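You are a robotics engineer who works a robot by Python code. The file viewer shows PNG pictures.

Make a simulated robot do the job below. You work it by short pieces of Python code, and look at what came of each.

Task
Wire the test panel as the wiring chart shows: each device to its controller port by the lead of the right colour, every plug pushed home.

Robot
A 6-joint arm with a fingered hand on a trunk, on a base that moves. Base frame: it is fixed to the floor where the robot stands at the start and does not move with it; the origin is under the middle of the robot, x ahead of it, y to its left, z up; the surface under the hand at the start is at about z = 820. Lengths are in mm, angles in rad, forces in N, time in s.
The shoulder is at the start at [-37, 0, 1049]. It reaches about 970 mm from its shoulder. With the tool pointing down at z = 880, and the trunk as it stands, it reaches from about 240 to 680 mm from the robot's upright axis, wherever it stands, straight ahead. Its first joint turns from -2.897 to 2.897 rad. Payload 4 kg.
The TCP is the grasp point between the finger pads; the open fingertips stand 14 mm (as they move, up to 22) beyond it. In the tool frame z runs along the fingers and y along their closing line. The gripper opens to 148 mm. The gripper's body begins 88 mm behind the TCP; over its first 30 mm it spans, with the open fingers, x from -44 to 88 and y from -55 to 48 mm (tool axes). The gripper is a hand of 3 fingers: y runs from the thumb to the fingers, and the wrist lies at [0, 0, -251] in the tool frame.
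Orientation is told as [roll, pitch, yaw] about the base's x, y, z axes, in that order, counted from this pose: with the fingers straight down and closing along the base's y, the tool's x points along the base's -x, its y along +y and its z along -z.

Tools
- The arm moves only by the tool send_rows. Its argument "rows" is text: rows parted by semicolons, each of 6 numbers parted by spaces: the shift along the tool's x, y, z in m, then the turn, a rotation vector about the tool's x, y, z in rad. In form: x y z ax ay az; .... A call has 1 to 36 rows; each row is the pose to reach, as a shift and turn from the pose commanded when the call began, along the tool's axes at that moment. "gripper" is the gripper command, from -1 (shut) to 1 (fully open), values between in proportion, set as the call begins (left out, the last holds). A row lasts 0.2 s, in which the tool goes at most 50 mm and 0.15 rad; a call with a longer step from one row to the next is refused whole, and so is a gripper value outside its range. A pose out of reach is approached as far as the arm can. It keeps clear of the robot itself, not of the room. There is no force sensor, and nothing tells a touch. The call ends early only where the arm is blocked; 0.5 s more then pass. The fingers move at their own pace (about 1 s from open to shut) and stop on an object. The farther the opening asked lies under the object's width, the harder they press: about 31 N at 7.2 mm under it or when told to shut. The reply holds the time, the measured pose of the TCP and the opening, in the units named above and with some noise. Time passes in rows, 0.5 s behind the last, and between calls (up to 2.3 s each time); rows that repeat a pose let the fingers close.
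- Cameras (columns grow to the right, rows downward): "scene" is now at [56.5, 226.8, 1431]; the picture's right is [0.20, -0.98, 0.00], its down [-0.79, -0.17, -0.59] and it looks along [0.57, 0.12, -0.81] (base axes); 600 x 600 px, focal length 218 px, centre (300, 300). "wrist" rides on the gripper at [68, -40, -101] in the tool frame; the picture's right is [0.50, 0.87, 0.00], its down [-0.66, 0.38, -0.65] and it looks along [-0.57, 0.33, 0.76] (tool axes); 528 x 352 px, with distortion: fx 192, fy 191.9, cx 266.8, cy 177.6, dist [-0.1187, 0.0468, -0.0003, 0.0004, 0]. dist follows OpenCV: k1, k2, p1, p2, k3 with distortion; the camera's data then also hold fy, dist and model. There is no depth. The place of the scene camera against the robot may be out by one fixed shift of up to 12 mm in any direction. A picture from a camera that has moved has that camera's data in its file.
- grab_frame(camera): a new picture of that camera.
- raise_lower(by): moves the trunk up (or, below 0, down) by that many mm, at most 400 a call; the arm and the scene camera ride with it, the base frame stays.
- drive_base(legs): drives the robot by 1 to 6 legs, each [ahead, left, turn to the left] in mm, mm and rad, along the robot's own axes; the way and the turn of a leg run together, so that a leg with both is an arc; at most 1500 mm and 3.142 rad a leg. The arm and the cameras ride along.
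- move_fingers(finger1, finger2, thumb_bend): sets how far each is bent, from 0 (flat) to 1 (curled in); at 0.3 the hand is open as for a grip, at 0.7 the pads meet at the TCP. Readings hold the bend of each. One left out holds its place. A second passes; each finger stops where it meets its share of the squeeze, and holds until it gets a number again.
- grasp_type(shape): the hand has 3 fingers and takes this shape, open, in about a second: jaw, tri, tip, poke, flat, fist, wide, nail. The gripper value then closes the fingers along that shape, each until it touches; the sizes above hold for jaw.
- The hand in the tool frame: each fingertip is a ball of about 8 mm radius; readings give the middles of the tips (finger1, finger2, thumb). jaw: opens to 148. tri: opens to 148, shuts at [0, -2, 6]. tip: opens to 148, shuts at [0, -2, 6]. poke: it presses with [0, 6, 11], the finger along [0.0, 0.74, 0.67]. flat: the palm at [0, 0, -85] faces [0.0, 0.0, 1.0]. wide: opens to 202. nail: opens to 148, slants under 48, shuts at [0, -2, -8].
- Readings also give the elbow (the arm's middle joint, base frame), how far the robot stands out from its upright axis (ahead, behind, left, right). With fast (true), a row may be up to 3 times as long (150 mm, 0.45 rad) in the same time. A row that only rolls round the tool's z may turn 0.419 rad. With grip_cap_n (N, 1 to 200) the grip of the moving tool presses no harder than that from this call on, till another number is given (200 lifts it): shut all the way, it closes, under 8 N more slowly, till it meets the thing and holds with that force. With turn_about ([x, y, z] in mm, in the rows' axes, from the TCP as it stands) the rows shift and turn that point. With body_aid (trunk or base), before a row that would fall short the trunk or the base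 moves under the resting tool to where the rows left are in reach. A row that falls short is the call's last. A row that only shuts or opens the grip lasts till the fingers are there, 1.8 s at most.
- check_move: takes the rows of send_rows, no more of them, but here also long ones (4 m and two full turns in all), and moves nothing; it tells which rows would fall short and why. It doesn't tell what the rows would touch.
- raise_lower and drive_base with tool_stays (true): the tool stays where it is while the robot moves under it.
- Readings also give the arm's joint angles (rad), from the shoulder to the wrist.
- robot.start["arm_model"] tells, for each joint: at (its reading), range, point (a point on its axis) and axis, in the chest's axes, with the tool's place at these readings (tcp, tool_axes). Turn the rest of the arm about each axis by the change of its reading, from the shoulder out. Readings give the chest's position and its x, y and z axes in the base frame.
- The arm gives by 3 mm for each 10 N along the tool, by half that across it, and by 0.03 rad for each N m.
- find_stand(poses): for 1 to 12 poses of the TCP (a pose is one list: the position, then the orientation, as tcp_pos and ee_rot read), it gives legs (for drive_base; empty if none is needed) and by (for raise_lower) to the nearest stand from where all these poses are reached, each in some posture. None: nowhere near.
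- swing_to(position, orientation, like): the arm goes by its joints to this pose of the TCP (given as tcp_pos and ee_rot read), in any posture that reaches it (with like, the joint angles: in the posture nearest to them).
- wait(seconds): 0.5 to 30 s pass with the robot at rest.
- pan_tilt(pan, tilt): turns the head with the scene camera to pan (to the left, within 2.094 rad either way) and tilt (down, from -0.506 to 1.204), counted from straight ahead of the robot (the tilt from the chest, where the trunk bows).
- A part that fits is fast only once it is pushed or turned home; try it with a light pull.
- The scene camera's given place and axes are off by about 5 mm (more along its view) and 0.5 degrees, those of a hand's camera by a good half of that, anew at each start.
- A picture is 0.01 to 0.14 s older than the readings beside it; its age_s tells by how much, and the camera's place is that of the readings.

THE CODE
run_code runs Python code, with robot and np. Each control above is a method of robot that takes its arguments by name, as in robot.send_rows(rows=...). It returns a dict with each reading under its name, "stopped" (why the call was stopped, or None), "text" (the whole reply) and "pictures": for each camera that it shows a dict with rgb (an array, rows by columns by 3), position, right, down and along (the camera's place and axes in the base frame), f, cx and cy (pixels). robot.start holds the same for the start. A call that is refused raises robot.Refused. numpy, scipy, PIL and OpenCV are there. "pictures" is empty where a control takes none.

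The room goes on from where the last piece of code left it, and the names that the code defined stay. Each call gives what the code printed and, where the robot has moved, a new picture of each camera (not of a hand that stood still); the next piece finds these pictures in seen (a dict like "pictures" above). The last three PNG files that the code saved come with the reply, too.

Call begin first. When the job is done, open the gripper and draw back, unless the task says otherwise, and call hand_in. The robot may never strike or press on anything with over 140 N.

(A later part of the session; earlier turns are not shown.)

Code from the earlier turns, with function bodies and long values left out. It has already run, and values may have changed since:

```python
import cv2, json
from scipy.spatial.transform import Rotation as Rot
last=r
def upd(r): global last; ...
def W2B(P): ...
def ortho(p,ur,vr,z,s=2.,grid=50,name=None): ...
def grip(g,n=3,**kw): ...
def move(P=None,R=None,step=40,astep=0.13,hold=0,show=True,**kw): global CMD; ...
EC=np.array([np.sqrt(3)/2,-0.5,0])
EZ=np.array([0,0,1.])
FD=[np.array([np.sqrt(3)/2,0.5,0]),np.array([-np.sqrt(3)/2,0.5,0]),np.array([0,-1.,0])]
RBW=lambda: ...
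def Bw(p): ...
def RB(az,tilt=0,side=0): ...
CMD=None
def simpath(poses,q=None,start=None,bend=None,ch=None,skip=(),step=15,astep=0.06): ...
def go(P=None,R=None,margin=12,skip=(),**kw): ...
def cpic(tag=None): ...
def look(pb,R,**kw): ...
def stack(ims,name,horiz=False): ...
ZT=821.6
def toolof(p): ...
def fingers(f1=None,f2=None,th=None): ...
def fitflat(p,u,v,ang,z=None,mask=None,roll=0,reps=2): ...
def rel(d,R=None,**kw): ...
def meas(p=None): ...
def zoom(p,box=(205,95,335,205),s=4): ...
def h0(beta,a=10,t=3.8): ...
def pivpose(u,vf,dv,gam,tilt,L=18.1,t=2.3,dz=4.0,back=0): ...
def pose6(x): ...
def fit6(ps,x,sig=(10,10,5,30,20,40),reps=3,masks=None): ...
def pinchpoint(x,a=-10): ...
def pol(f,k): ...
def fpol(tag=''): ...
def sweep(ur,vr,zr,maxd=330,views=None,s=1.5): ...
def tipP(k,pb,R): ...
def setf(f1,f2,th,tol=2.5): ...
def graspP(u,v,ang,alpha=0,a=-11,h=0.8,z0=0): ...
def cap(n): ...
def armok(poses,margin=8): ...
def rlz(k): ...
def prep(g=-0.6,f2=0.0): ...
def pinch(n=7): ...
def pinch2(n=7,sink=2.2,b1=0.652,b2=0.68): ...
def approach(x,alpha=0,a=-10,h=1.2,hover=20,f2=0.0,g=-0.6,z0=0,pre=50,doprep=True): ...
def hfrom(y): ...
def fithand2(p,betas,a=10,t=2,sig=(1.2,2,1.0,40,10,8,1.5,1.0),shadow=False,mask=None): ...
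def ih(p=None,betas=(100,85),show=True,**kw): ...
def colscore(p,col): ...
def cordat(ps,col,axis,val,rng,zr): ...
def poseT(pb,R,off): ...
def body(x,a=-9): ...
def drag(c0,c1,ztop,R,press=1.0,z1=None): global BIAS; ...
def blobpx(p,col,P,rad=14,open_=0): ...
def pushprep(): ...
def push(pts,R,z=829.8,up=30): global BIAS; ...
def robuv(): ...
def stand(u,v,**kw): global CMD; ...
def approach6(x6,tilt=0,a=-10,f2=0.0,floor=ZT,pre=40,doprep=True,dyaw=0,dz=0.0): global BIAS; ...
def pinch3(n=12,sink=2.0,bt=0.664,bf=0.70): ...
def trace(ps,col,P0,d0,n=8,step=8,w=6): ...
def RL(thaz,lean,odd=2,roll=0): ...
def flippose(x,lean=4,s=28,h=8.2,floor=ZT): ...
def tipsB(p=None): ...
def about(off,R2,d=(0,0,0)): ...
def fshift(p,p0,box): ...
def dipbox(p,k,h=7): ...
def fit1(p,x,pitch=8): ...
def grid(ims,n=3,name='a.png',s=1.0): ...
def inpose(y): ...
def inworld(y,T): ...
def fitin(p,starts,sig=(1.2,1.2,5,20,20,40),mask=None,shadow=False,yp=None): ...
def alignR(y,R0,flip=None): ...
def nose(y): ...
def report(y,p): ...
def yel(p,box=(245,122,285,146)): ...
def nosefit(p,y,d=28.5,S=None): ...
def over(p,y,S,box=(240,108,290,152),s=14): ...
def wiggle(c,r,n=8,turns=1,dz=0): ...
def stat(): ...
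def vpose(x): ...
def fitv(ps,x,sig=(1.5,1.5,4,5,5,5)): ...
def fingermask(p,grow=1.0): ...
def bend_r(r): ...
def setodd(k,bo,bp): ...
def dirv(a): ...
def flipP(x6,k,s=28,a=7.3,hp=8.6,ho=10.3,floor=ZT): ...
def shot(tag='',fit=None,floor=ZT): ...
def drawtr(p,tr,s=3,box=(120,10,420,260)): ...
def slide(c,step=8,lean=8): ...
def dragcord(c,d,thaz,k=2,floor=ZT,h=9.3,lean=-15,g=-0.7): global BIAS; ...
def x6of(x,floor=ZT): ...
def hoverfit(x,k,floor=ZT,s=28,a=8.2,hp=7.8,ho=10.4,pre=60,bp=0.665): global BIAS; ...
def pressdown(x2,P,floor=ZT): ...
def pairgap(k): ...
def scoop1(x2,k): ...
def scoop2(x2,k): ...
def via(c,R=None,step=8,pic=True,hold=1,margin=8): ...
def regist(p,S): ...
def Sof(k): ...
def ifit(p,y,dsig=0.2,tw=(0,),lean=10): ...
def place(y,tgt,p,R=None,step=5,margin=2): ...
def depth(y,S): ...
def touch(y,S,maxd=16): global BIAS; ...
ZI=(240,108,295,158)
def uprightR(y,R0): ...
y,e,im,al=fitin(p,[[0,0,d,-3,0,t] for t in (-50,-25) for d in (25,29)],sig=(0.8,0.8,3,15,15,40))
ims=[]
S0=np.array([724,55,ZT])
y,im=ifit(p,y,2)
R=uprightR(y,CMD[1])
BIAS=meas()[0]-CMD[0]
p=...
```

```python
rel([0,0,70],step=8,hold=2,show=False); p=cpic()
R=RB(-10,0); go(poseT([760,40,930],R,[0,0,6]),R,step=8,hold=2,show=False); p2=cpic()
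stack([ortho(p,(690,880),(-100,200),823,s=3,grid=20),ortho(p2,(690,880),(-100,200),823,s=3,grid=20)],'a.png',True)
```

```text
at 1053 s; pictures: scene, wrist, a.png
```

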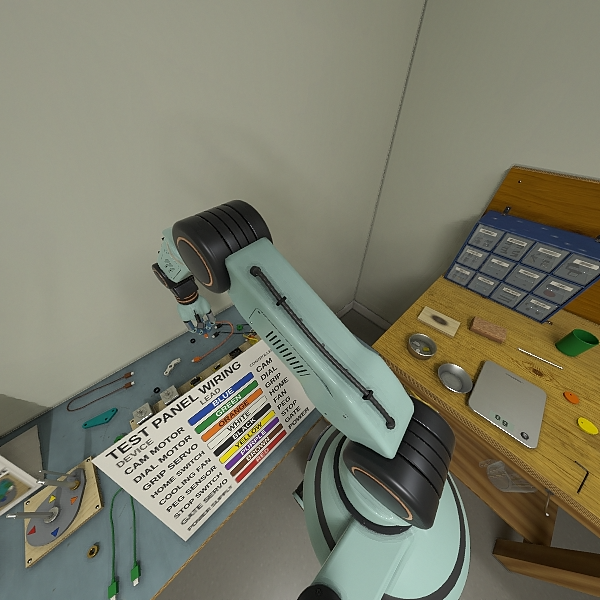

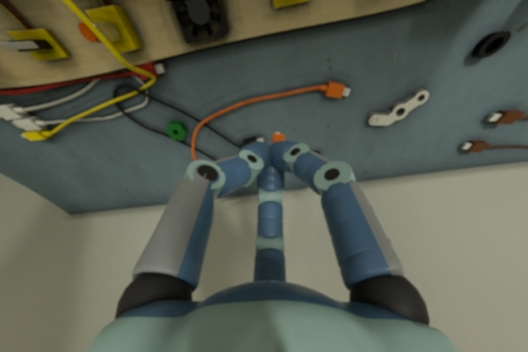

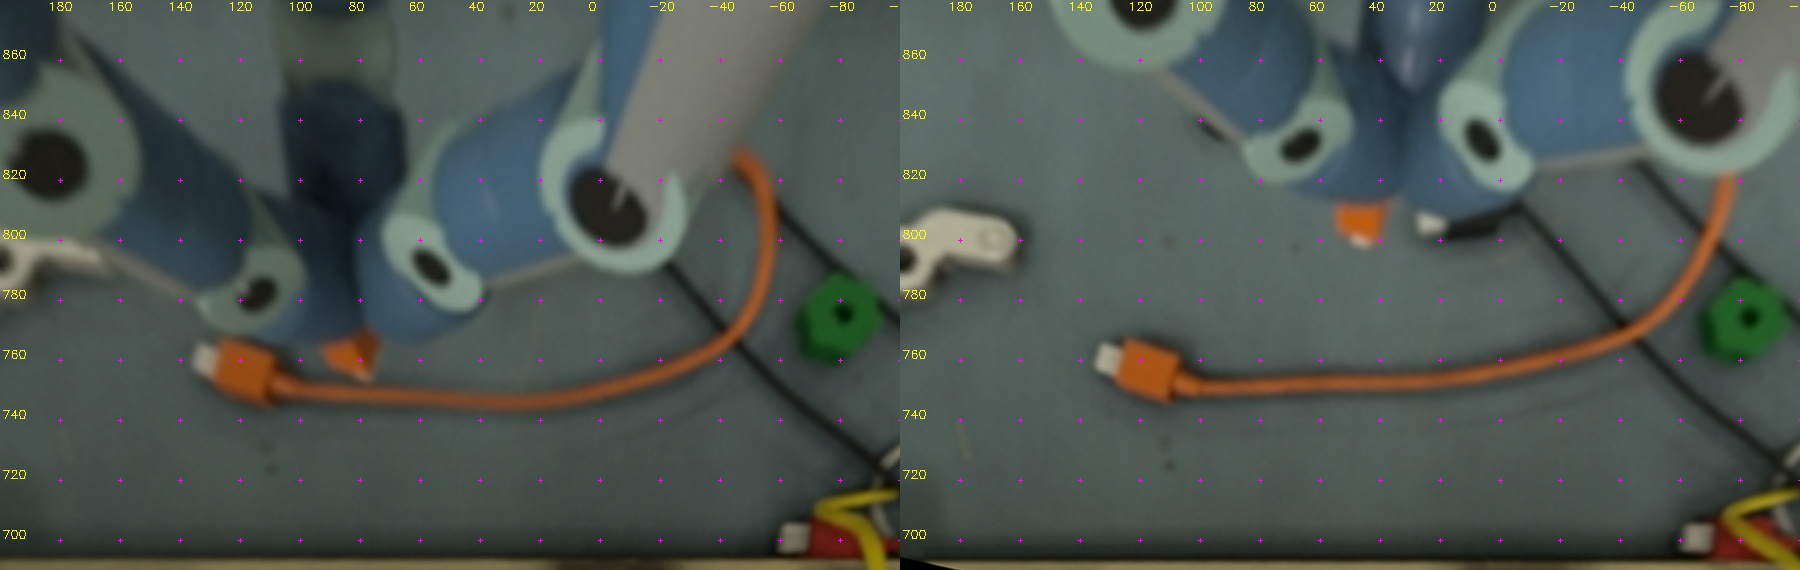

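```python
ims=[]; R=RB(0,0)
via([797,113,ZT+60],R,pic=False); via([797,113,ZT+43],step=5,pic=False,margin=3)
via([797,104,ZT+37],step=3,margin=3); via([797,88,ZT+27],step=3,margin=3); via([797,75,ZT+13],step=3,margin=2)
grip(-0.55,3,grip_cap_n=200); rel([0,0,50],step=8,show=False); grip(0.1,2); p=look([780,80,905],RB(0,0))
grid(ims,3); ortho(p,(690,880),(-100,200),824,s=4,grid=20,name='b.png')
```

```text
at 1067 s; pictures: scene, wrist, a.png, b.png
```

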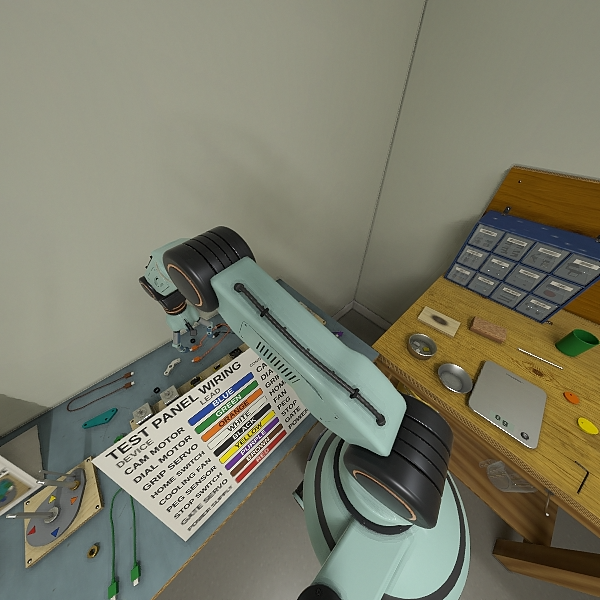

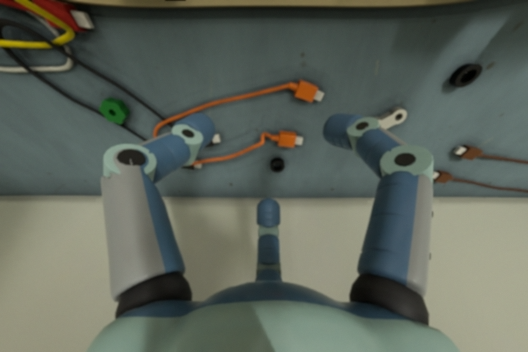

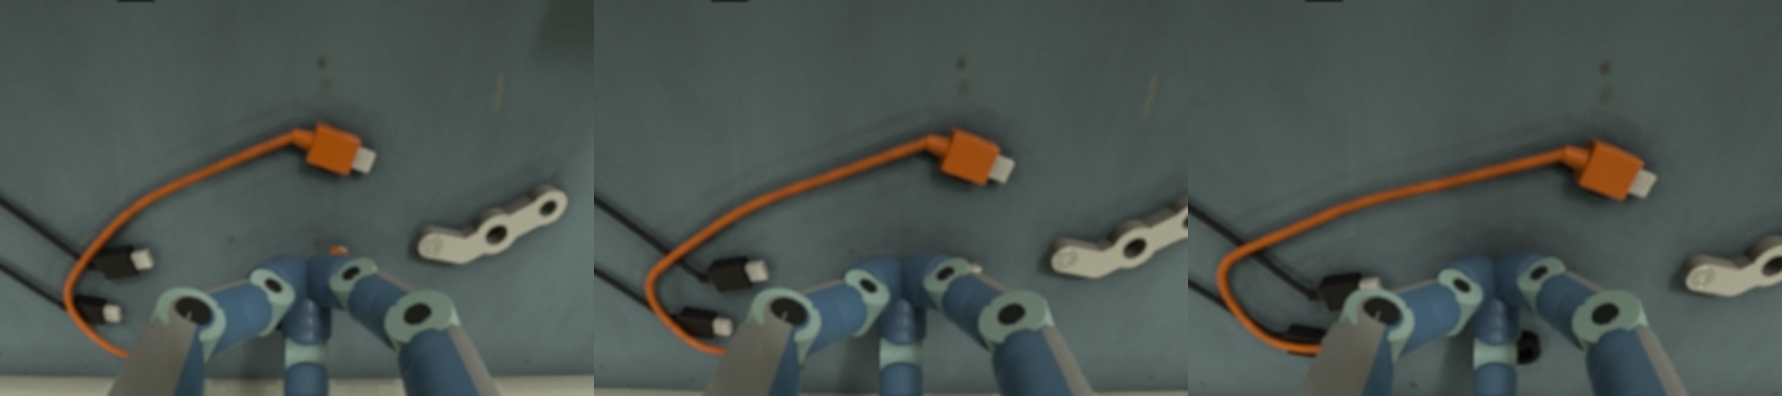

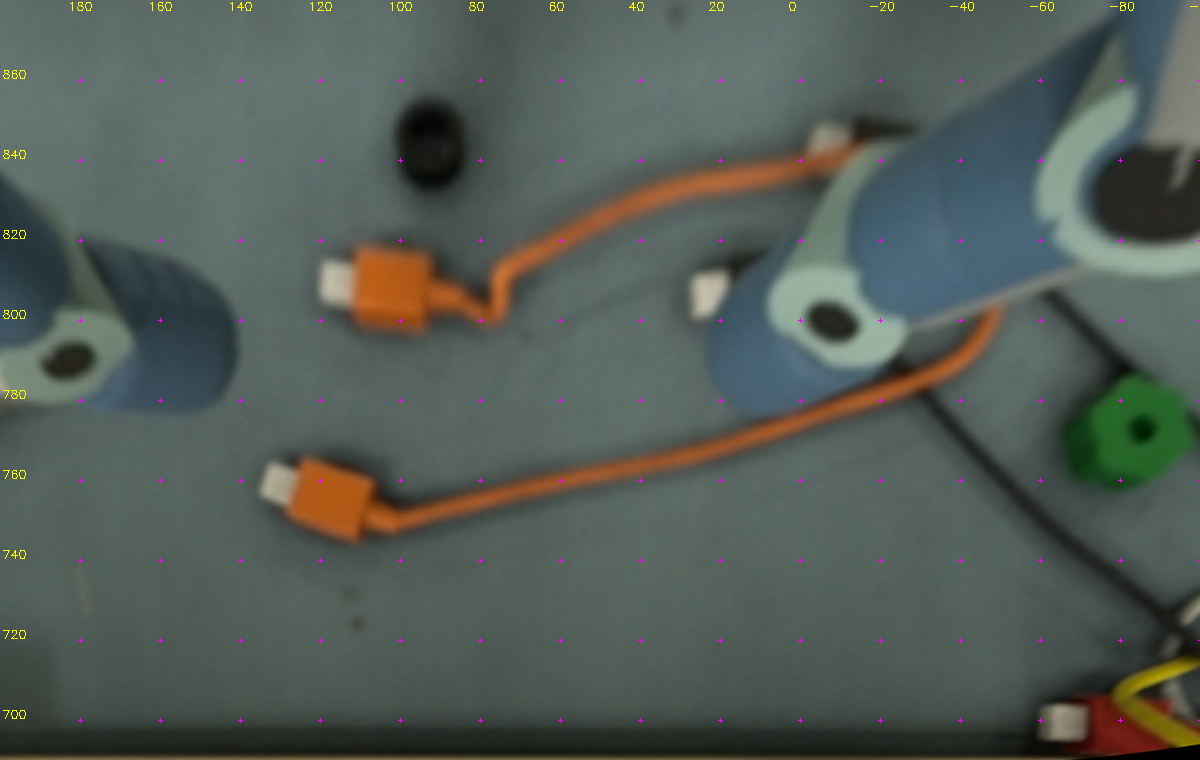

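```python
x,e,im=fitflat(p,758,126,72,mask=fingermask(p)); print(x,e)
K=0; ims=[]
x2,P=hoverfit(x,K,s=27); p=pressdown(x2,P)
setodd(K,None,0.69); shot('pair gap %s'%pairgap(K),x6of(x2))
def rollup(x2,k,th=(30,45,57,65),ln=(12,20,25,25),L=(33,32.5,32,31.7),floor=ZT,pics=(0,1,3)):
    m=-FD[k]*4.7+EZ*6; P0,R0=CMD; M0=W2B(P0+R0@m); h0=W2B(meas()[0]+R0@m)[2]-floor; dv=dirv(x2[2])
    for i,(t,l,LL) in enumerate(zip(np.radians(th),ln,L)):
        fw=32.6-LL*np.cos(t)-3.5*np.sin(t); h=LL*np.sin(t)-3.5*np.cos(t)
        if i==0:
            move(*about(m,RL(x2[2],9,k),(0,0,1.5)),astep=0.04,step=2,show=False); setodd(k,None,0.693)
        R=RL(x2[2],l,k); move(poseT(M0+dv*fw+[0,0,h-h0],R,m),R,step=2,astep=0.05,hold=1,show=False)
        if i in pics: shot('th%d gap %s'%(th[i],pairgap(k)),floor=floor)
rollup(x2,K); grid(ims,3)
```

```text
[757.  125.2  71.5] 5.948309464436472
fit [756.6 124.8  72.3] 5.0
resid [-0.8 -0.7 -7.6]
down [10.8  7.9  7.8] [0.57, 0.66, 0.66] [756.9 121.7 825.7  72.4  14.3  -2.7]
pair gap 18.1 [11.   6.6  9.3] [0.57, 0.69, 0.67] [755.6 122.9 826.1  75.7  -2.6  -3.2]
th30 gap 17.5 [19.4 12.  12. ] [0.57, 0.69, 0.69] 
th45 gap 16.4 [32.3 19.8 19.9] [0.57, 0.69, 0.69] 
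th65 gap 16.4 [41.3 25.7 25.8] [0.57, 0.69, 0.69]
at 1084 s; pictures: scene, wrist, a.png
```

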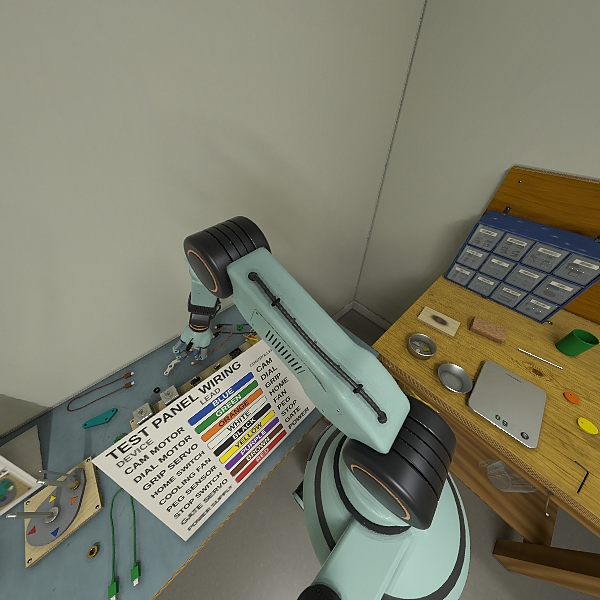

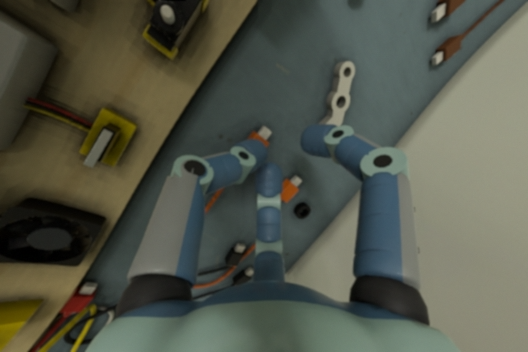

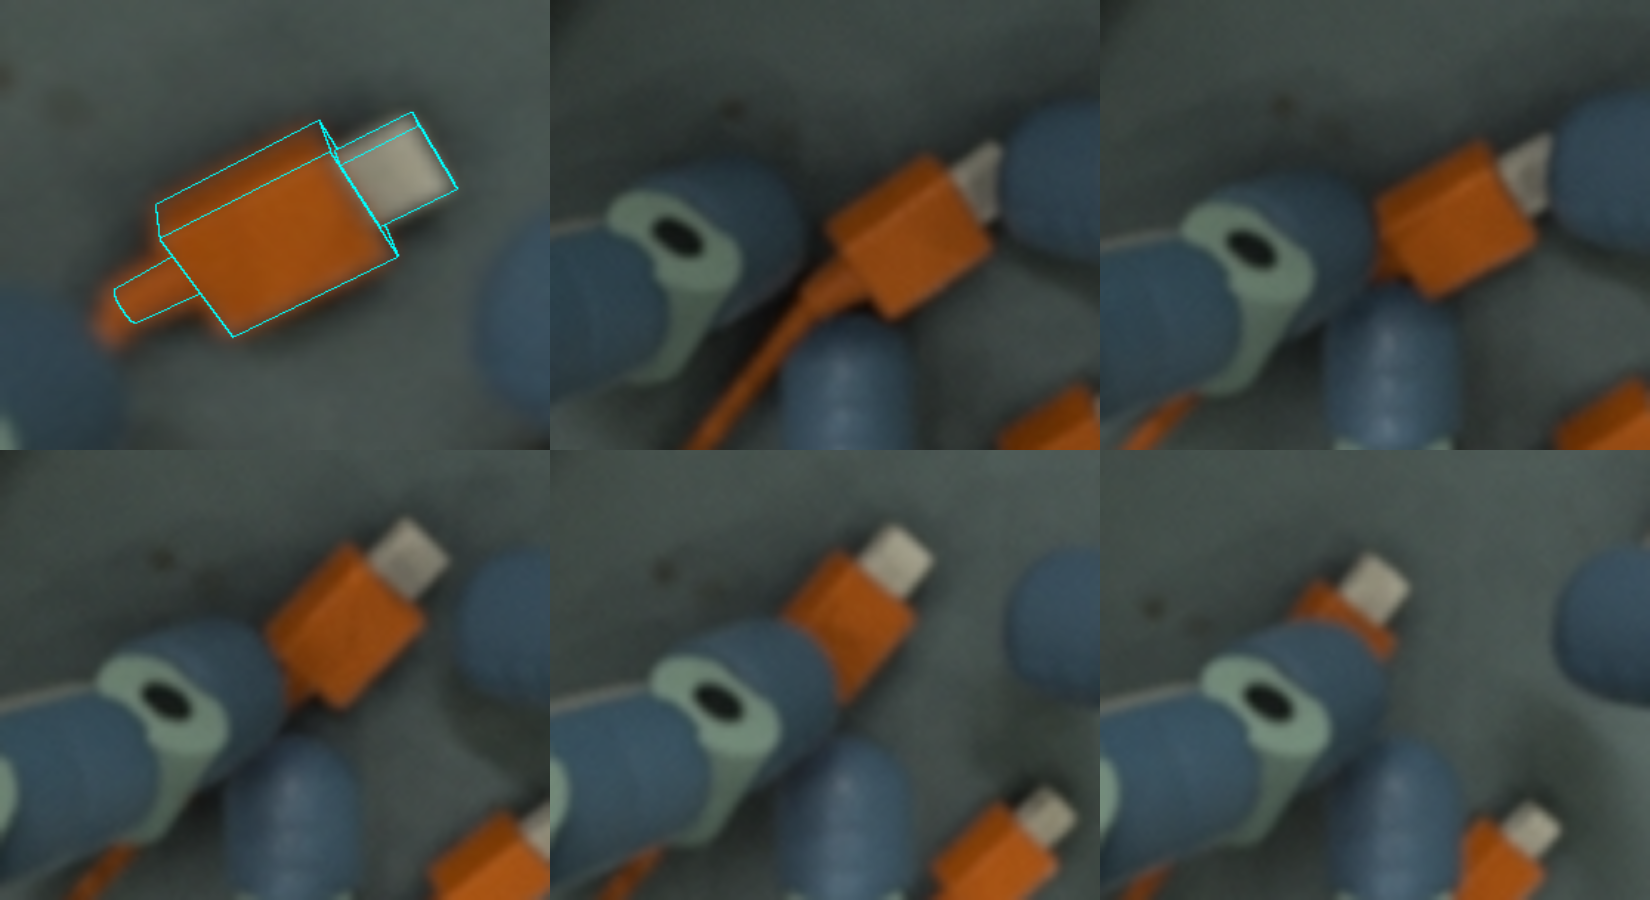

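```python
def hoverfit(x,k,floor=ZT,s=29,a=7.0,hp=7.8,ho=10.6,pre=60,bp=0.665):
    global BIAS
    P,R,bo,lean=flipP(x6of(x,floor),k,s,a,hp,ho,floor)
    if pre: go(P+[0,0,pre],R,show=False,margin=5)
    grip(-0.65,3,grip_cap_n=200); setodd(k,bo,bp)
    go(P+[0,0,32],R,hold=2,show=False,margin=4); p=cpic()
    x2,e,im=fitflat(p,*x,z=floor+4.3,mask=fingermask(p),reps=3); print('fit',np.round(x2,1),round(e,1)); ims.append(cv2.resize(im[:,:im.shape[1]//2],(550,450)))
    P,R,bo,lean=flipP(x6of(x2,floor),k,s,a,hp,ho,floor)
    Pt,Rt=toolof(p); d=P-Pt; d[2]=P[2]-meas(p)[0][2]
    go(CMD[0]+d+[0,0,6],R,step=10,hold=3,show=False,margin=-2); return x2,P
def pressdown(x2,P,floor=ZT):
    p=cpic(); Pt=meas(p)[0]; d=P-Pt; print('resid',np.round(W2B(d),1)); 
    rel([d[0]*0.5,d[1]*0.5,d[2]],step=1.5,hold=1,show=False,grip_cap_n=10)
    p=cpic(); ims.append(zoom(p,(210,105,320,195),5)); x6=fit6([p],[*x2[:2],floor+4.2,x2[2],14,0],sig=(3,3,.2,4,10,2),reps=2)[0]
    T=tipsB(p); dv=dirv(x2[2]); print('down h',np.round(T[:,2]-floor,1),'slide %.1f pitch %.0f'%((x6[:2]-x2[:2])@dv[:2],x6[4]),'tips along',np.round((T[:,:2]-x6[:2])@dv[:2],1)); return x6
rel([0,0,25],step=8,show=False)
ims=[]; x2,P=hoverfit(np.array([755.5,123,76]),K,pre=45); x6=pressdown(x2,P)
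setodd(K,None,0.69); shot('pair gap %s'%pairgap(K),x6of(x2)); grid(ims,3)
```

```text
fit [751.  127.8  88.5] 5.0
resid [ 0.5 -1.1 -4.6]
down h [11.3 10.   9.6] slide 2.3 pitch 20 tips along [  6.6 -32.1 -33.1]
pair gap 13.6 [11.   8.1  8.6] [0.56, 0.7, 0.69] [749.8 125.9 826.   93.2  30.1  -3.6]
at 1093 s; pictures: scene, wrist, a.png
```

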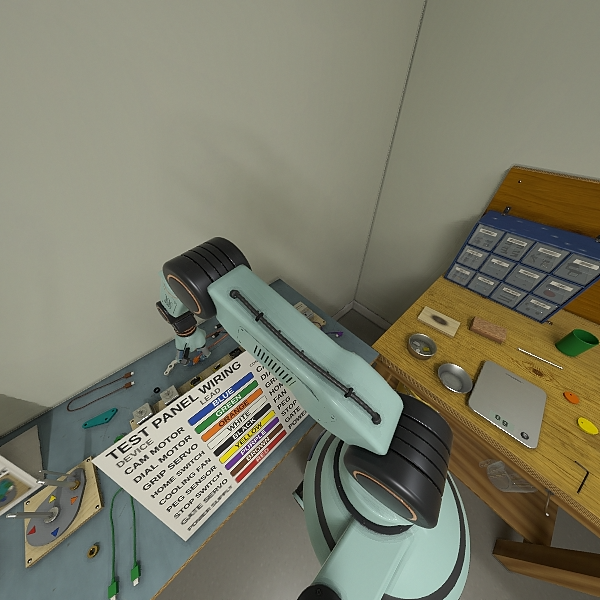

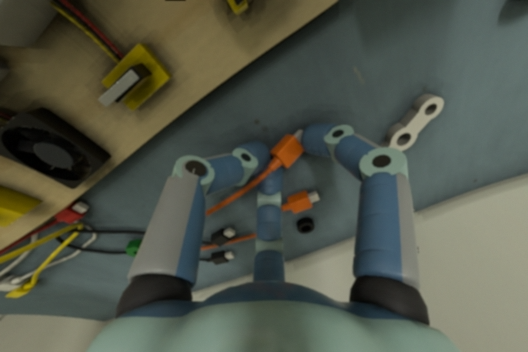

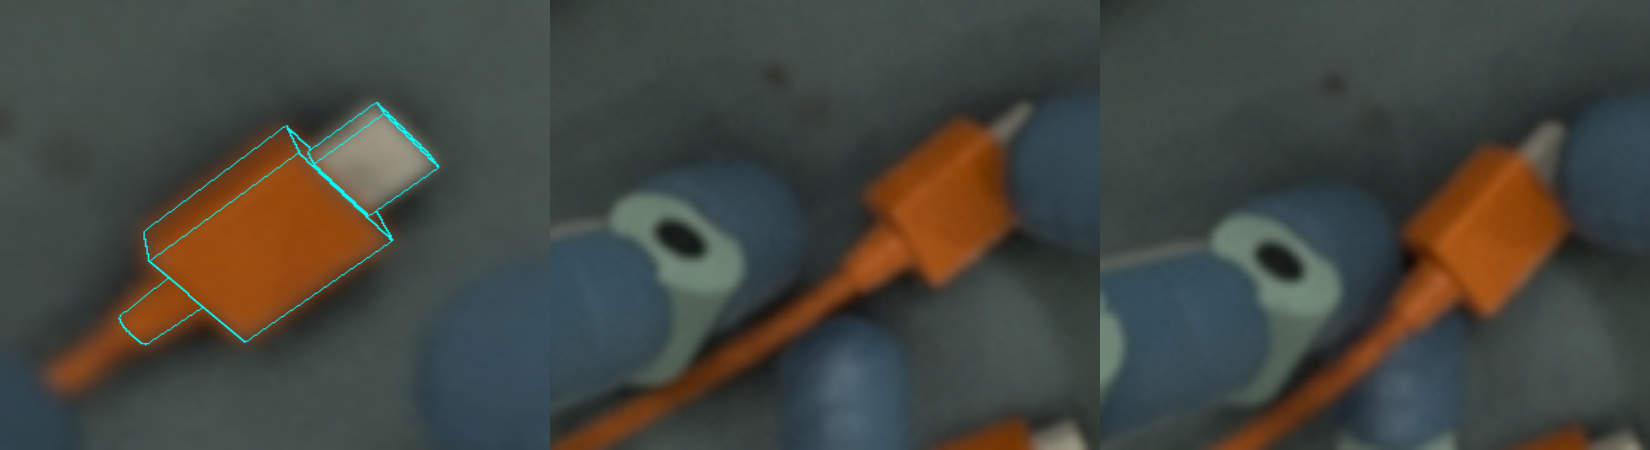

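```python
ims=[]; rollup(x2,K)
setodd(K,0.65,None); shot('0.65'); setodd(K,0.685,None); shot('0.685'); fingers(0.70,0.70,0.70); upd(robot.wait(seconds=0.5)); shot('0.70'); print(last['fingertips'])
grid(ims,3)
```

```text
th30 gap 17.1 [20.9 14.2 13.7] [0.57, 0.69, 0.69] 
th45 gap 17.1 [34.2 22.6 22.1] [0.57, 0.69, 0.69] 
th65 gap 17.1 [43.4 28.9 28.4] [0.57, 0.69, 0.69] 
0.65 [38.8 28.7 28.2] [0.6, 0.69, 0.69] 
0.685 [35.2 27.  28.2] [0.66, 0.69, 0.68] 
0.70 [34.5 27.3 28.5] [0.64, 0.69, 0.7] 
[[13.3, 9.2, 8.5], [-7.4, 4.6, 7.0], [-0.1, -8.0, 5.8]]
at 1103 s; pictures: scene, wrist, a.png
```

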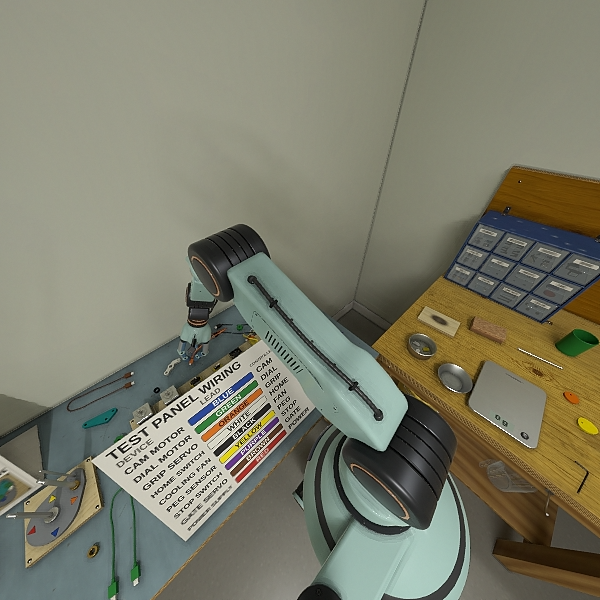

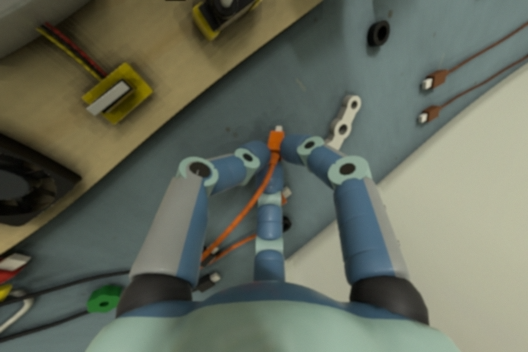

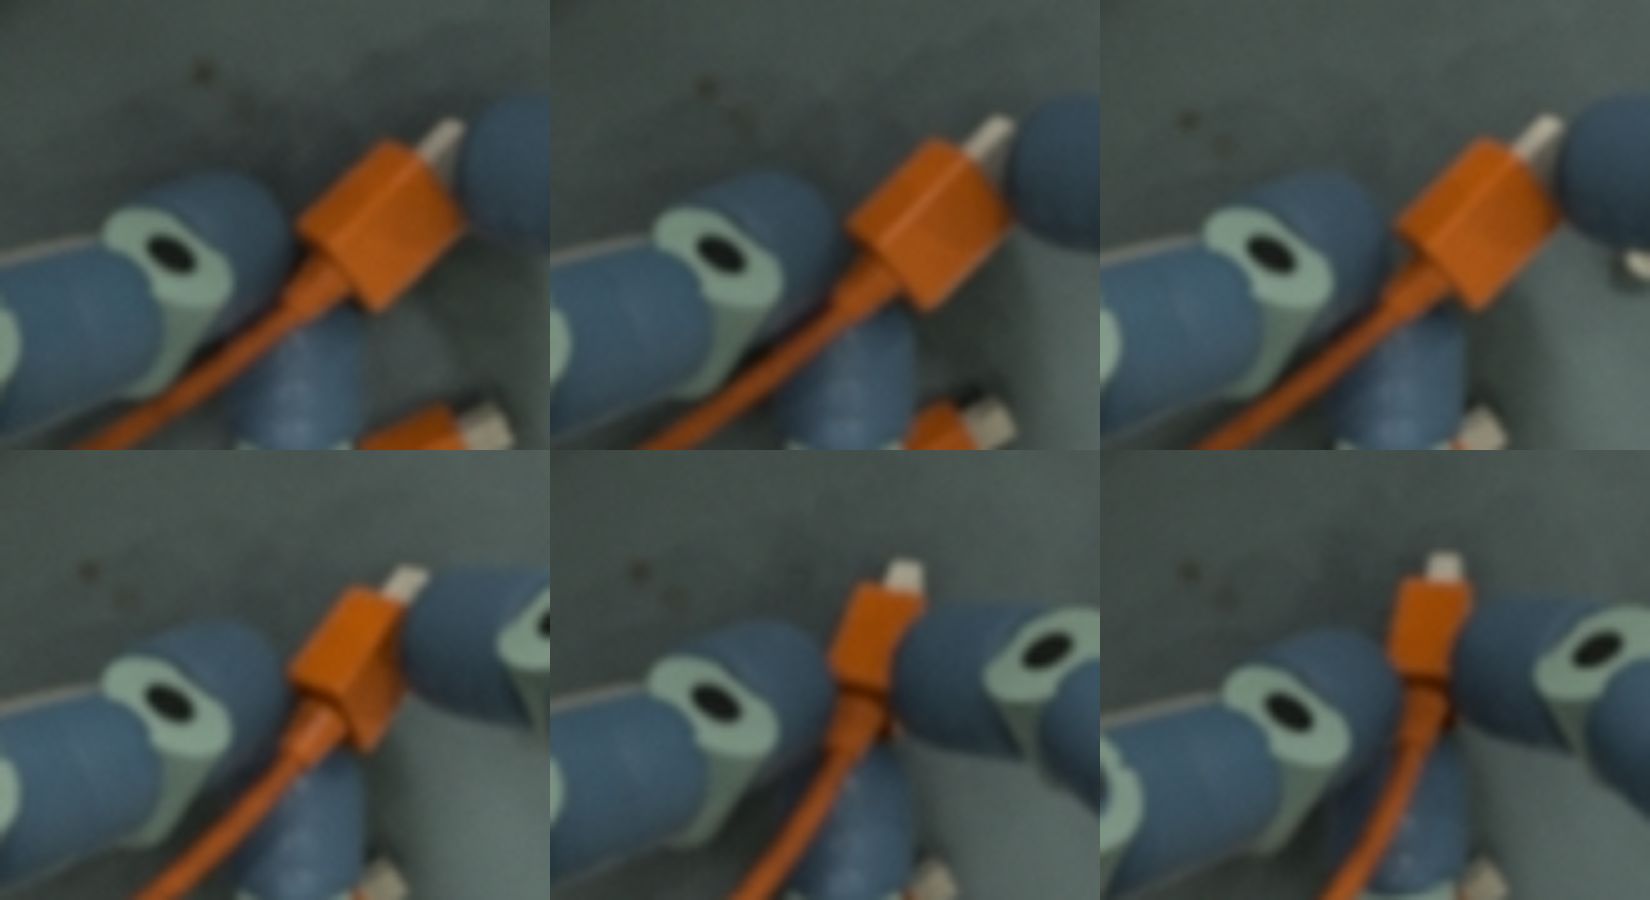

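```python
ims=[]
move(*about([0,0,6],RL(x2[2],8,K),(0,0,18)),astep=0.06,hold=2,show=False); p=shot('held'); print(last['fingertips'])
y,e,im,al=fitin(p,[[2,1,d,15,5,t] for t in (-45,-20) for d in (16,21)],sig=(2,2,4,15,15,40)); print(al[:4]); stack([cv2.resize(im,None,fx=2,fy=2)],'b.png')
R=uprightR(y,CMD[1]); S0=np.array([745,120,ZT])
p=place(y,S0+[0,0,5],p,R=R); y,e,im,al=fitin(p,[y],sig=(2,2,4,15,15,40)); print(al,report(y,p)); BIAS=meas()[0]-CMD[0]
for i in range(7):
    rel([0,0,-1.5],hold=1,show=False); n,er,p=depth(y,S0); print(np.round(n,1),np.round(er,1),last['fingertips']); ims.append(zoom(p,(210,105,320,195),5))
    if er[2]>3 or n[2]<-5: break
grid(ims,3)
```

```text
held [47.7 46.2 46.9] [0.64, 0.7, 0.7] 
[[13.3, 9.2, 8.5], [-7.6, 4.0, 7.1], [0.3, -7.2, 6.5]]
[(np.float64(6.5), [1.0, 2.9, 22.5, 20.5, -1.1, -38.2]), (np.float64(6.5), [3.2, 2.0, 19.8, 19.3, -0.9, -37.7]), (np.float64(6.6), [3.5, 1.9, 19.5, 19.2, -0.6, -37.5]), (np.float64(6.6), [2.6, 2.6, 20.8, 19.8, -1.1, -42.3])]
[(np.float64(5.3), [1.1, 2.3, 22.4, 19.8, -1.8, -36.6])] (array([744.8, 119.3, 827.3]), 'lean u,v', array([-0.2, -0.5]), 'yaw', np.float64(-24.0))
[-0.1 -0.8  2.9] [ 0.5  0.  -0.6] [[13.3, 9.2, 8.5], [-7.6, 4.0, 7.1], [0.3, -7.2, 6.5]]
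[-0.8 -0.4  1.5] [-0.2  0.5 -0.5] [[13.3, 9.2, 8.5], [-7.6, 4.0, 7.1], [0.3, -7.2, 6.5]]
[-1.3 -0.5  1.2] [-0.8  0.4  0.7] [[13.3, 9.2, 8.5], [-7.6, 4.0, 7.1], [0.3, -7.2, 6.5]]
[-0.6 -0.4 -0.9] [0.1 0.5 0.1] [[13.3, 9.2, 8.5], [-7.6, 4.0, 7.1], [0.3, -7.2, 6.5]]
[-0.5 -1.3 -1.4] [ 0.1 -0.4  1.1] [[13.3, 9.2, 8.5], [-7.6, 4.0, 7.1], [0.3, -7.2, 6.5]]
[-0.6 -1.3 -1.8] [-0.1 -0.4  2.2] [[13.3, 9.2, 8.5], [-7.6, 4.0, 7.1], [0.3, -7.2, 6.5]]
[-0.7 -0.5 -3.1] [-0.2  0.4  2.4] [[13.4, 8.4, 7.9], [-8.8, 5.3, 5.5], [0.0, -8.5, 6.5]]
at 1112 s; pictures: scene, wrist, b.png, a.png
```

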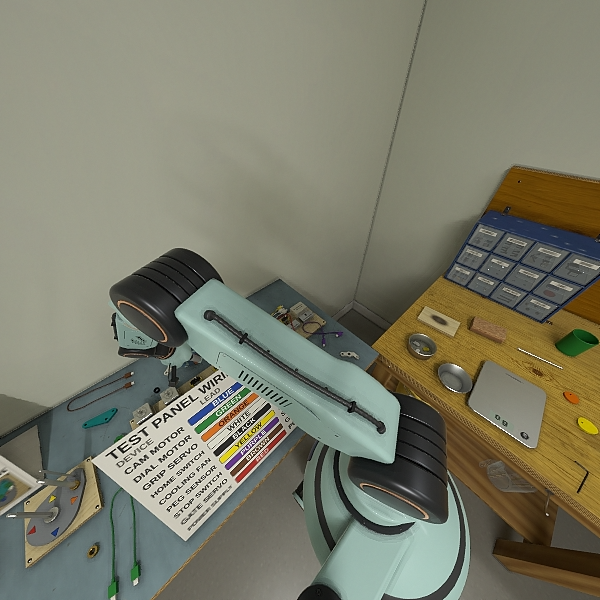

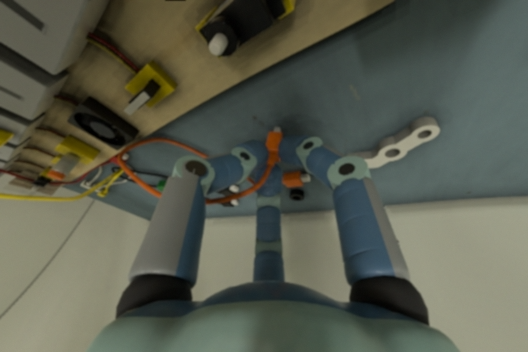

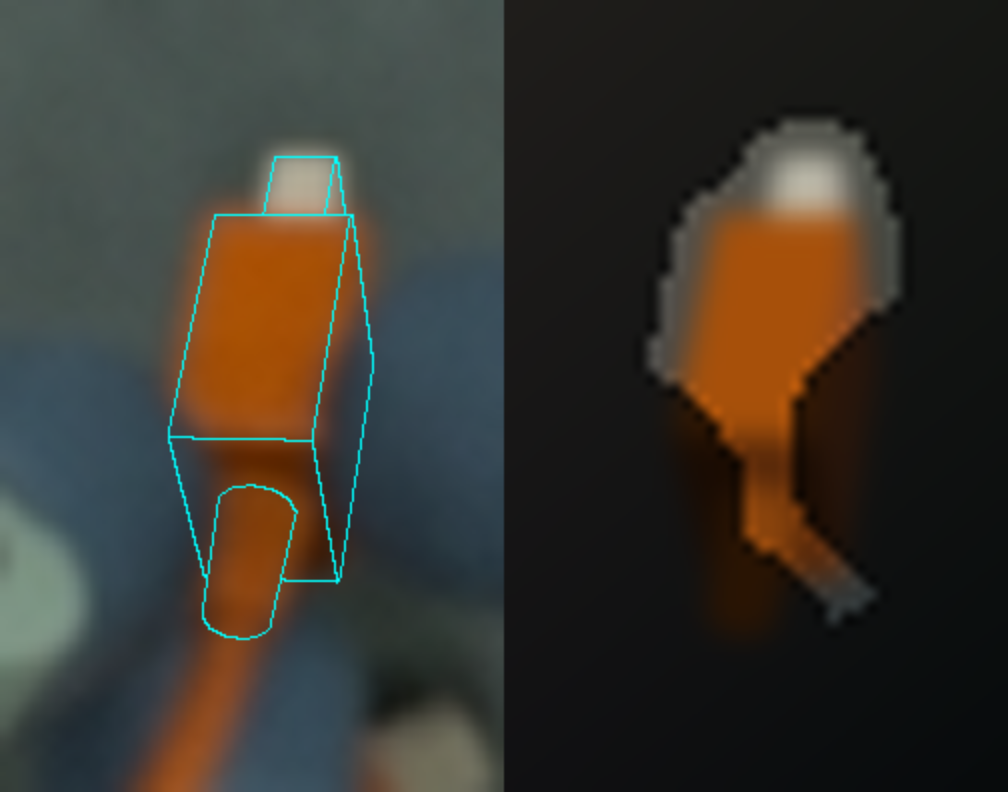

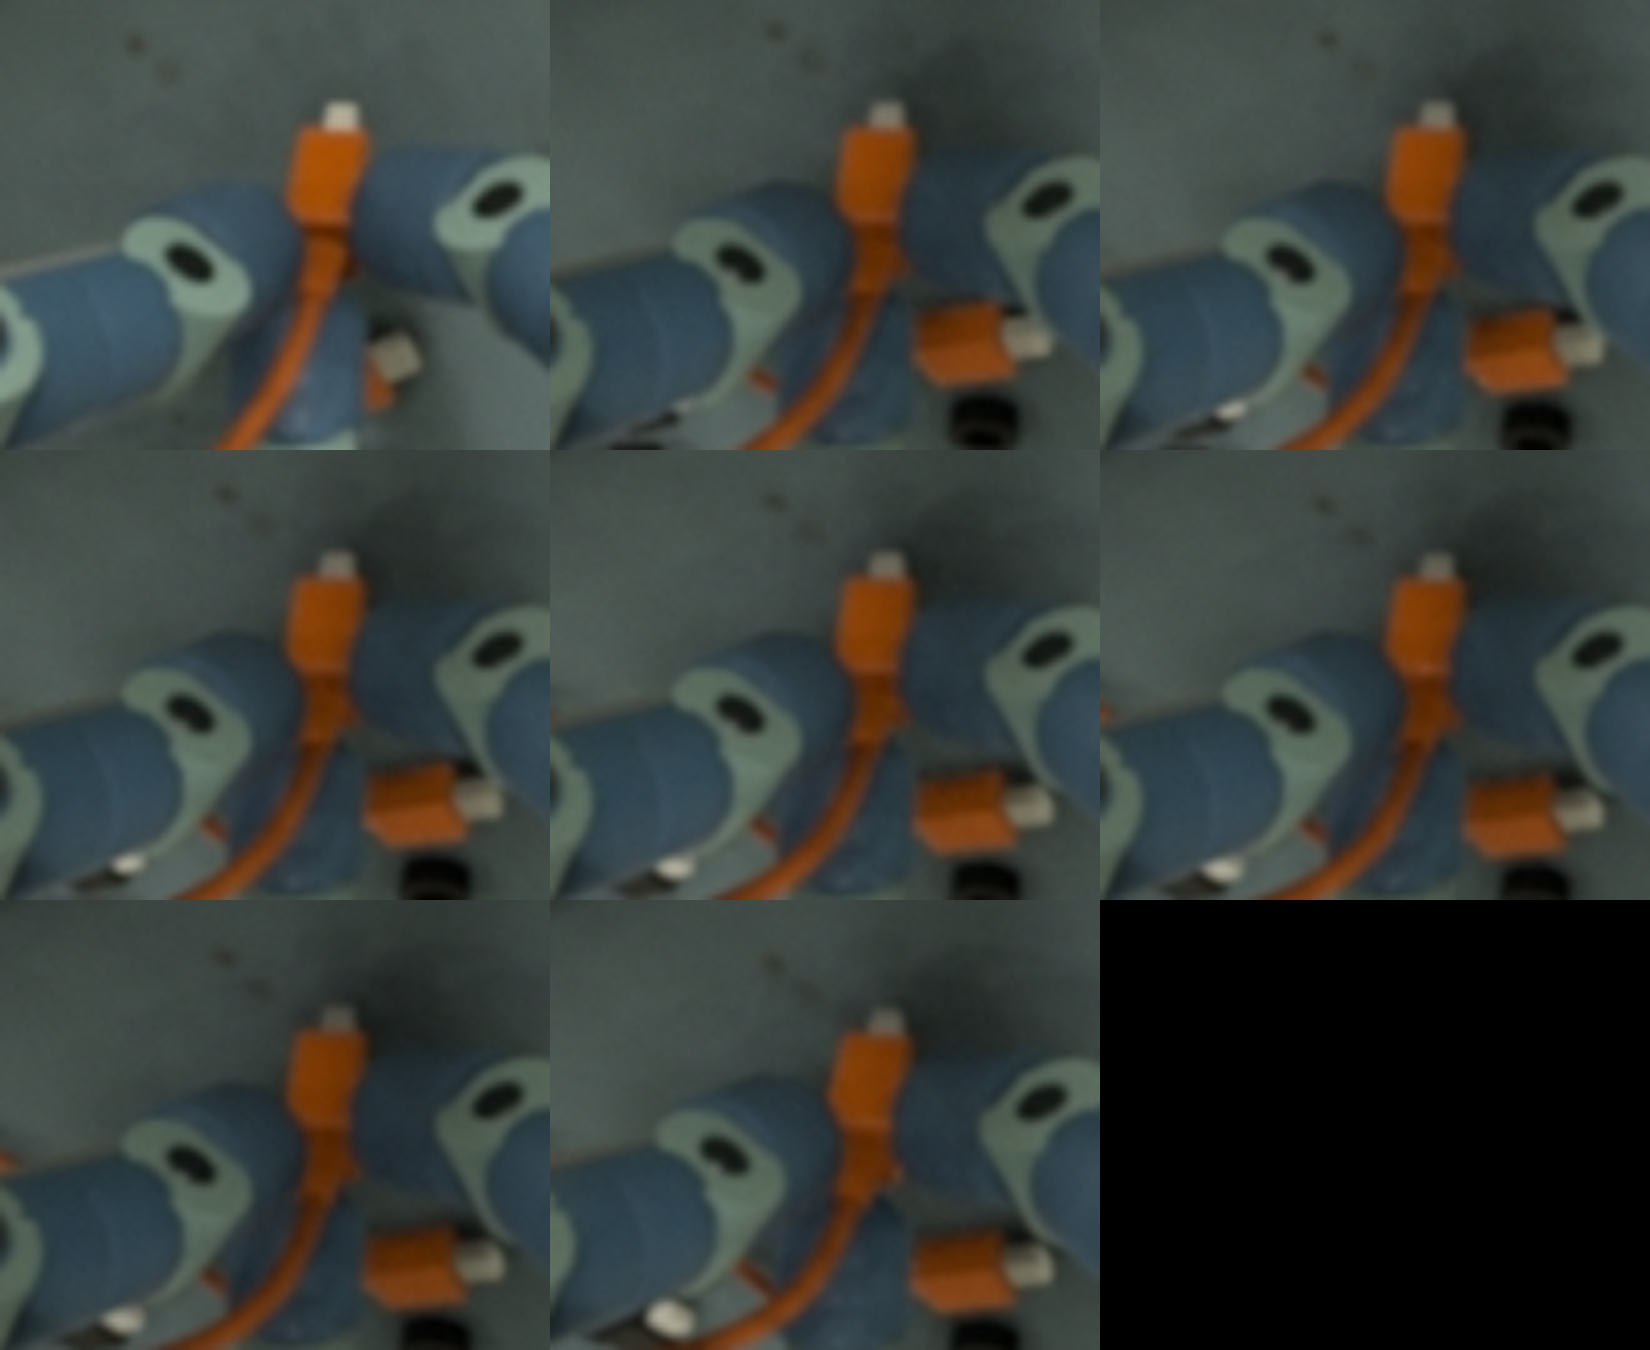

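```python
def ifit(p,y,dsig=0.2,tw=(0,),lean=6,osig=1.5):
    y,e,im,al=fitin(p,[np.array(y)+[0,0,0,0,0,t] for t in tw],yp=y,sig=(osig,osig,dsig,lean,lean,12))
    print('fit',np.round(y,1),round(e,1),*report(y,p)); return y,im
rel([0,0,12],step=3,hold=2,show=False); p=cpic(); y[2]=21.0; y,im=ifit(p,y)
S=Sof('dGRIP'); ims=[]
rel([0,0,75],step=10,show=False)
R=alignR(y,CMD[1]); print(np.degrees(np.arctan2(*(RBW().T@R@-EC)[1::-1])),simpath([(poseT(S+[0,0,60],R,nose(y)),R),(poseT(S+[0,0,-8],R,nose(y)),R)]))
p=place(y,S+[0,14,60],cpic(),step=10); p=place(y,S+[0,14,8],p); y,im=ifit(p,y); o,nr=regist(p,S); print('regist',o,nr); ims.append(zoom(p,ZI,8))
p=place(y,S+o+[0,0,2.5],p); y2,im=ifit(p,y); o,nr=regist(p,S); print('regist',o,nr); ims.append(over(p,y,S+o,ZI,8)); ims.append(zoom(p,ZI,8))
grid(ims,4)
```

```text
fit [  3.2   1.4  21.    8.3  -8.9 -38.6] 5.5 [742.9 113.2 830.5] lean u,v [ -0.9 -13.7] yaw -22.8
-8.998251362260584 {'ok': np.True_, 'why': '', 'q': array([-0.4,  0.6,  0. ,  2. , -0.4,  0.2, -0.1]), 'clear': (12.1, 'sv1', 'finger'), 'jm': np.float64(0.54), 'dq': np.float64(0.1)}
fit [  6.7  -0.9  21.1   8.8 -18.5 -38.6] 6.1 [614.  164.1 859.9] lean u,v [-6.4 -7.3] yaw -1.4
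regist [ 1.7 -0.4  0. ] 5
fit [  6.5  -1.2  21.1   6.9 -16.6 -36.4] 6.2 [624.  152.5 855.1] lean u,v [2.8 0.2] yaw -2.5
regist [0.2 0.3 0. ] 4
at 1124 s; pictures: scene, wrist, a.png
```

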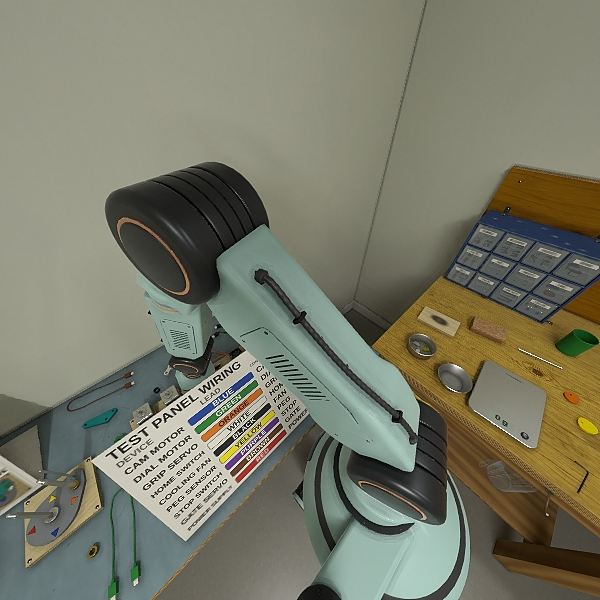

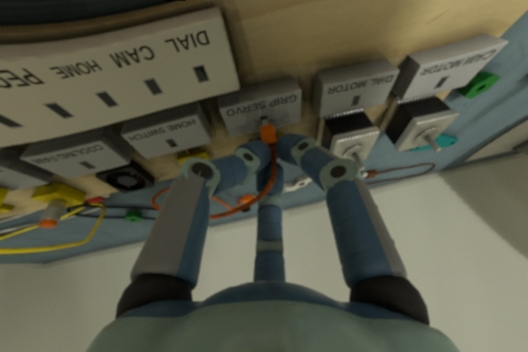

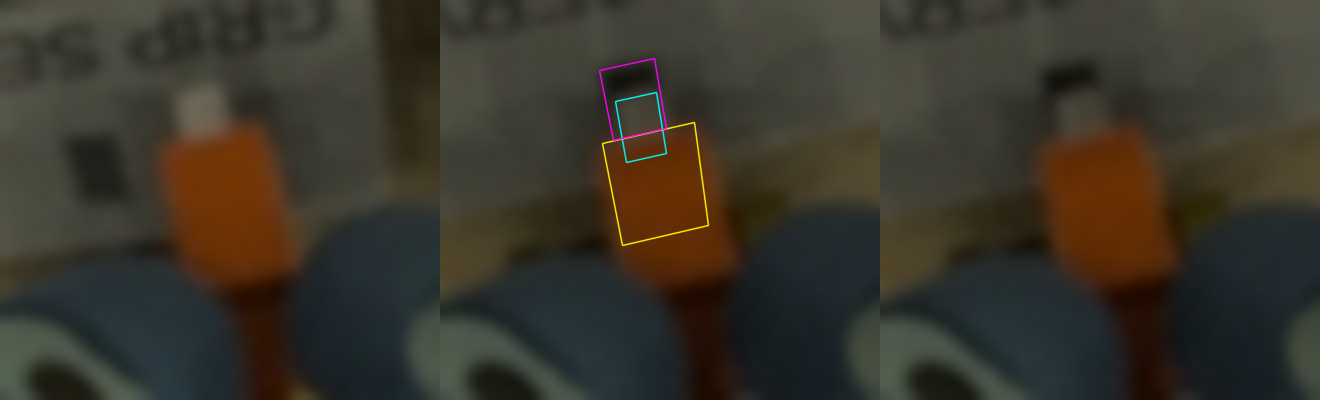

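```python
ims=[]; y=y2; print(last['fingertips'])
p=place(y,S+o+[0,0,2],p); y,im=ifit(p,y); o,nr=regist(p,S); print('regist',o,nr); ims.append(over(p,y,S+o,ZI,8))
BIAS=meas()[0]-CMD[0]; n,er,p=depth(y,S+o)
rel(Bw([-n[0]*0.7,-n[1]*0.7,-n[2]-1.0]),step=1.5,hold=1,show=False); n,er,p=depth(y,S+o); print(np.round(n,1),np.round(er,1)); ims.append(zoom(p,ZI,8))
for k in range(2):
    wiggle((0,0),0.9,n=6,dz=-1.3); n,er,p=depth(y,S+o); print(np.round(n,1),np.round(er,1),last['fingertips']); ims.append(zoom(p,ZI,8))
grid(ims,4)
```

```text
[[11.0, 7.3, 10.5], [-7.0, 5.1, 6.4], [-0.3, -7.6, 7.4]]
Traceback (most recent call last):
  File "code157", line 2, in <module>
    p=place(y,S+o+[0,0,2],p); y,im=ifit(p,y); o,nr=regist(p,S); print('regist',o,nr); ims.append(over(p,y,S+o,ZI,8))
  File "code143", line 19, in place
    go(*about(nose(y),R,Bw(tgt-n)),step=step,astep=0.08,hold=3,show=False,margin=margin); return cpic()
    ~~^^^^^^^^^^^^^^^^^^^^^^^^^^^^^^^^^^^^^^^^^^^^^^^^^^^^^^^^^^^^^^^^^^^^^^^^^^^^^^^^^^
  File "code23", line 17, in go
    if not s['ok'] or s['clear'][0]<margin: raise RuntimeError('path check: %s'%s)
                                            ^^^^^^^^^^^^^^^^^^^^^^^^^^^^^^^^^^^^^^
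RuntimeError: path check: {'ok': np.False_, 'why': '', 'q': array([-0.3,  0.6,  0. ,  2.1, -2.6, -0.1,  2. ]), 'clear': (17.8, 'sv1', 'tip'), 'jm': np.float64(0.25), 'dq': np.float64(1.98)}
at 1124 s; pictures: none, as the robot has not moved
```

```python
print(last['joint angles'])
p=cpic(); Pt,Rt=toolof(p); n=W2B(Pt+Rt@nose(y))-S-o; print(n)
rel(Bw([-n[0],-n[1],-0.5]),step=2,hold=3,show=False); p=cpic(); print(last['joint angles'])
y,im=ifit(p,y); o,nr=regist(p,S); print('regist',o,nr); ims.append(over(p,y,S+o,ZI,8))
BIAS=meas()[0]-CMD[0]; n,er,p=depth(y,S+o)
rel(Bw([-n[0]*0.7,-n[1]*0.7,-n[2]-1.0]),step=1.5,hold=1,show=False); n,er,p=depth(y,S+o); print(np.round(n,1),np.round(er,1)); ims.append(zoom(p,ZI,8))
for k in range(2):
    wiggle((0,0),0.9,n=6,dz=-1.3); n,er,p=depth(y,S+o); print(np.round(n,1),np.round(er,1),last['fingertips']); ims.append(zoom(p,ZI,8))
grid(ims,4)
```

```text
[-0.365, 0.597, 0.0, 2.129, -0.412, -0.012, -0.126]
[ 2.7 -0.1  2.5]
[-0.365, 0.597, 0.0, 2.136, -0.389, -0.017, -0.147]
fit [  6.6  -0.9  21.1   3.7 -16.1 -37.3] 5.6 [623.8 152.7 854.4] lean u,v [ 5.5 -1.1] yaw -2.1
regist [0.6 1.2 0. ] 4
[ 0.4 -1.3  0. ] [-0.  -0.7  1. ]
[ 0.1 -0.8 -0.7] [-0.5 -0.3  1.6] [[11.5, 7.3, 10.9], [-8.1, 5.8, 6.3], [0.3, -7.1, 5.0]]
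[-0.4 -0.8 -0.5] [-1.  -0.2  3.1] [[11.3, 9.3, 10.8], [-8.1, 5.8, 6.3], [-0.3, -5.8, 5.5]]
at 1130 s; pictures: scene, wrist, a.png
```

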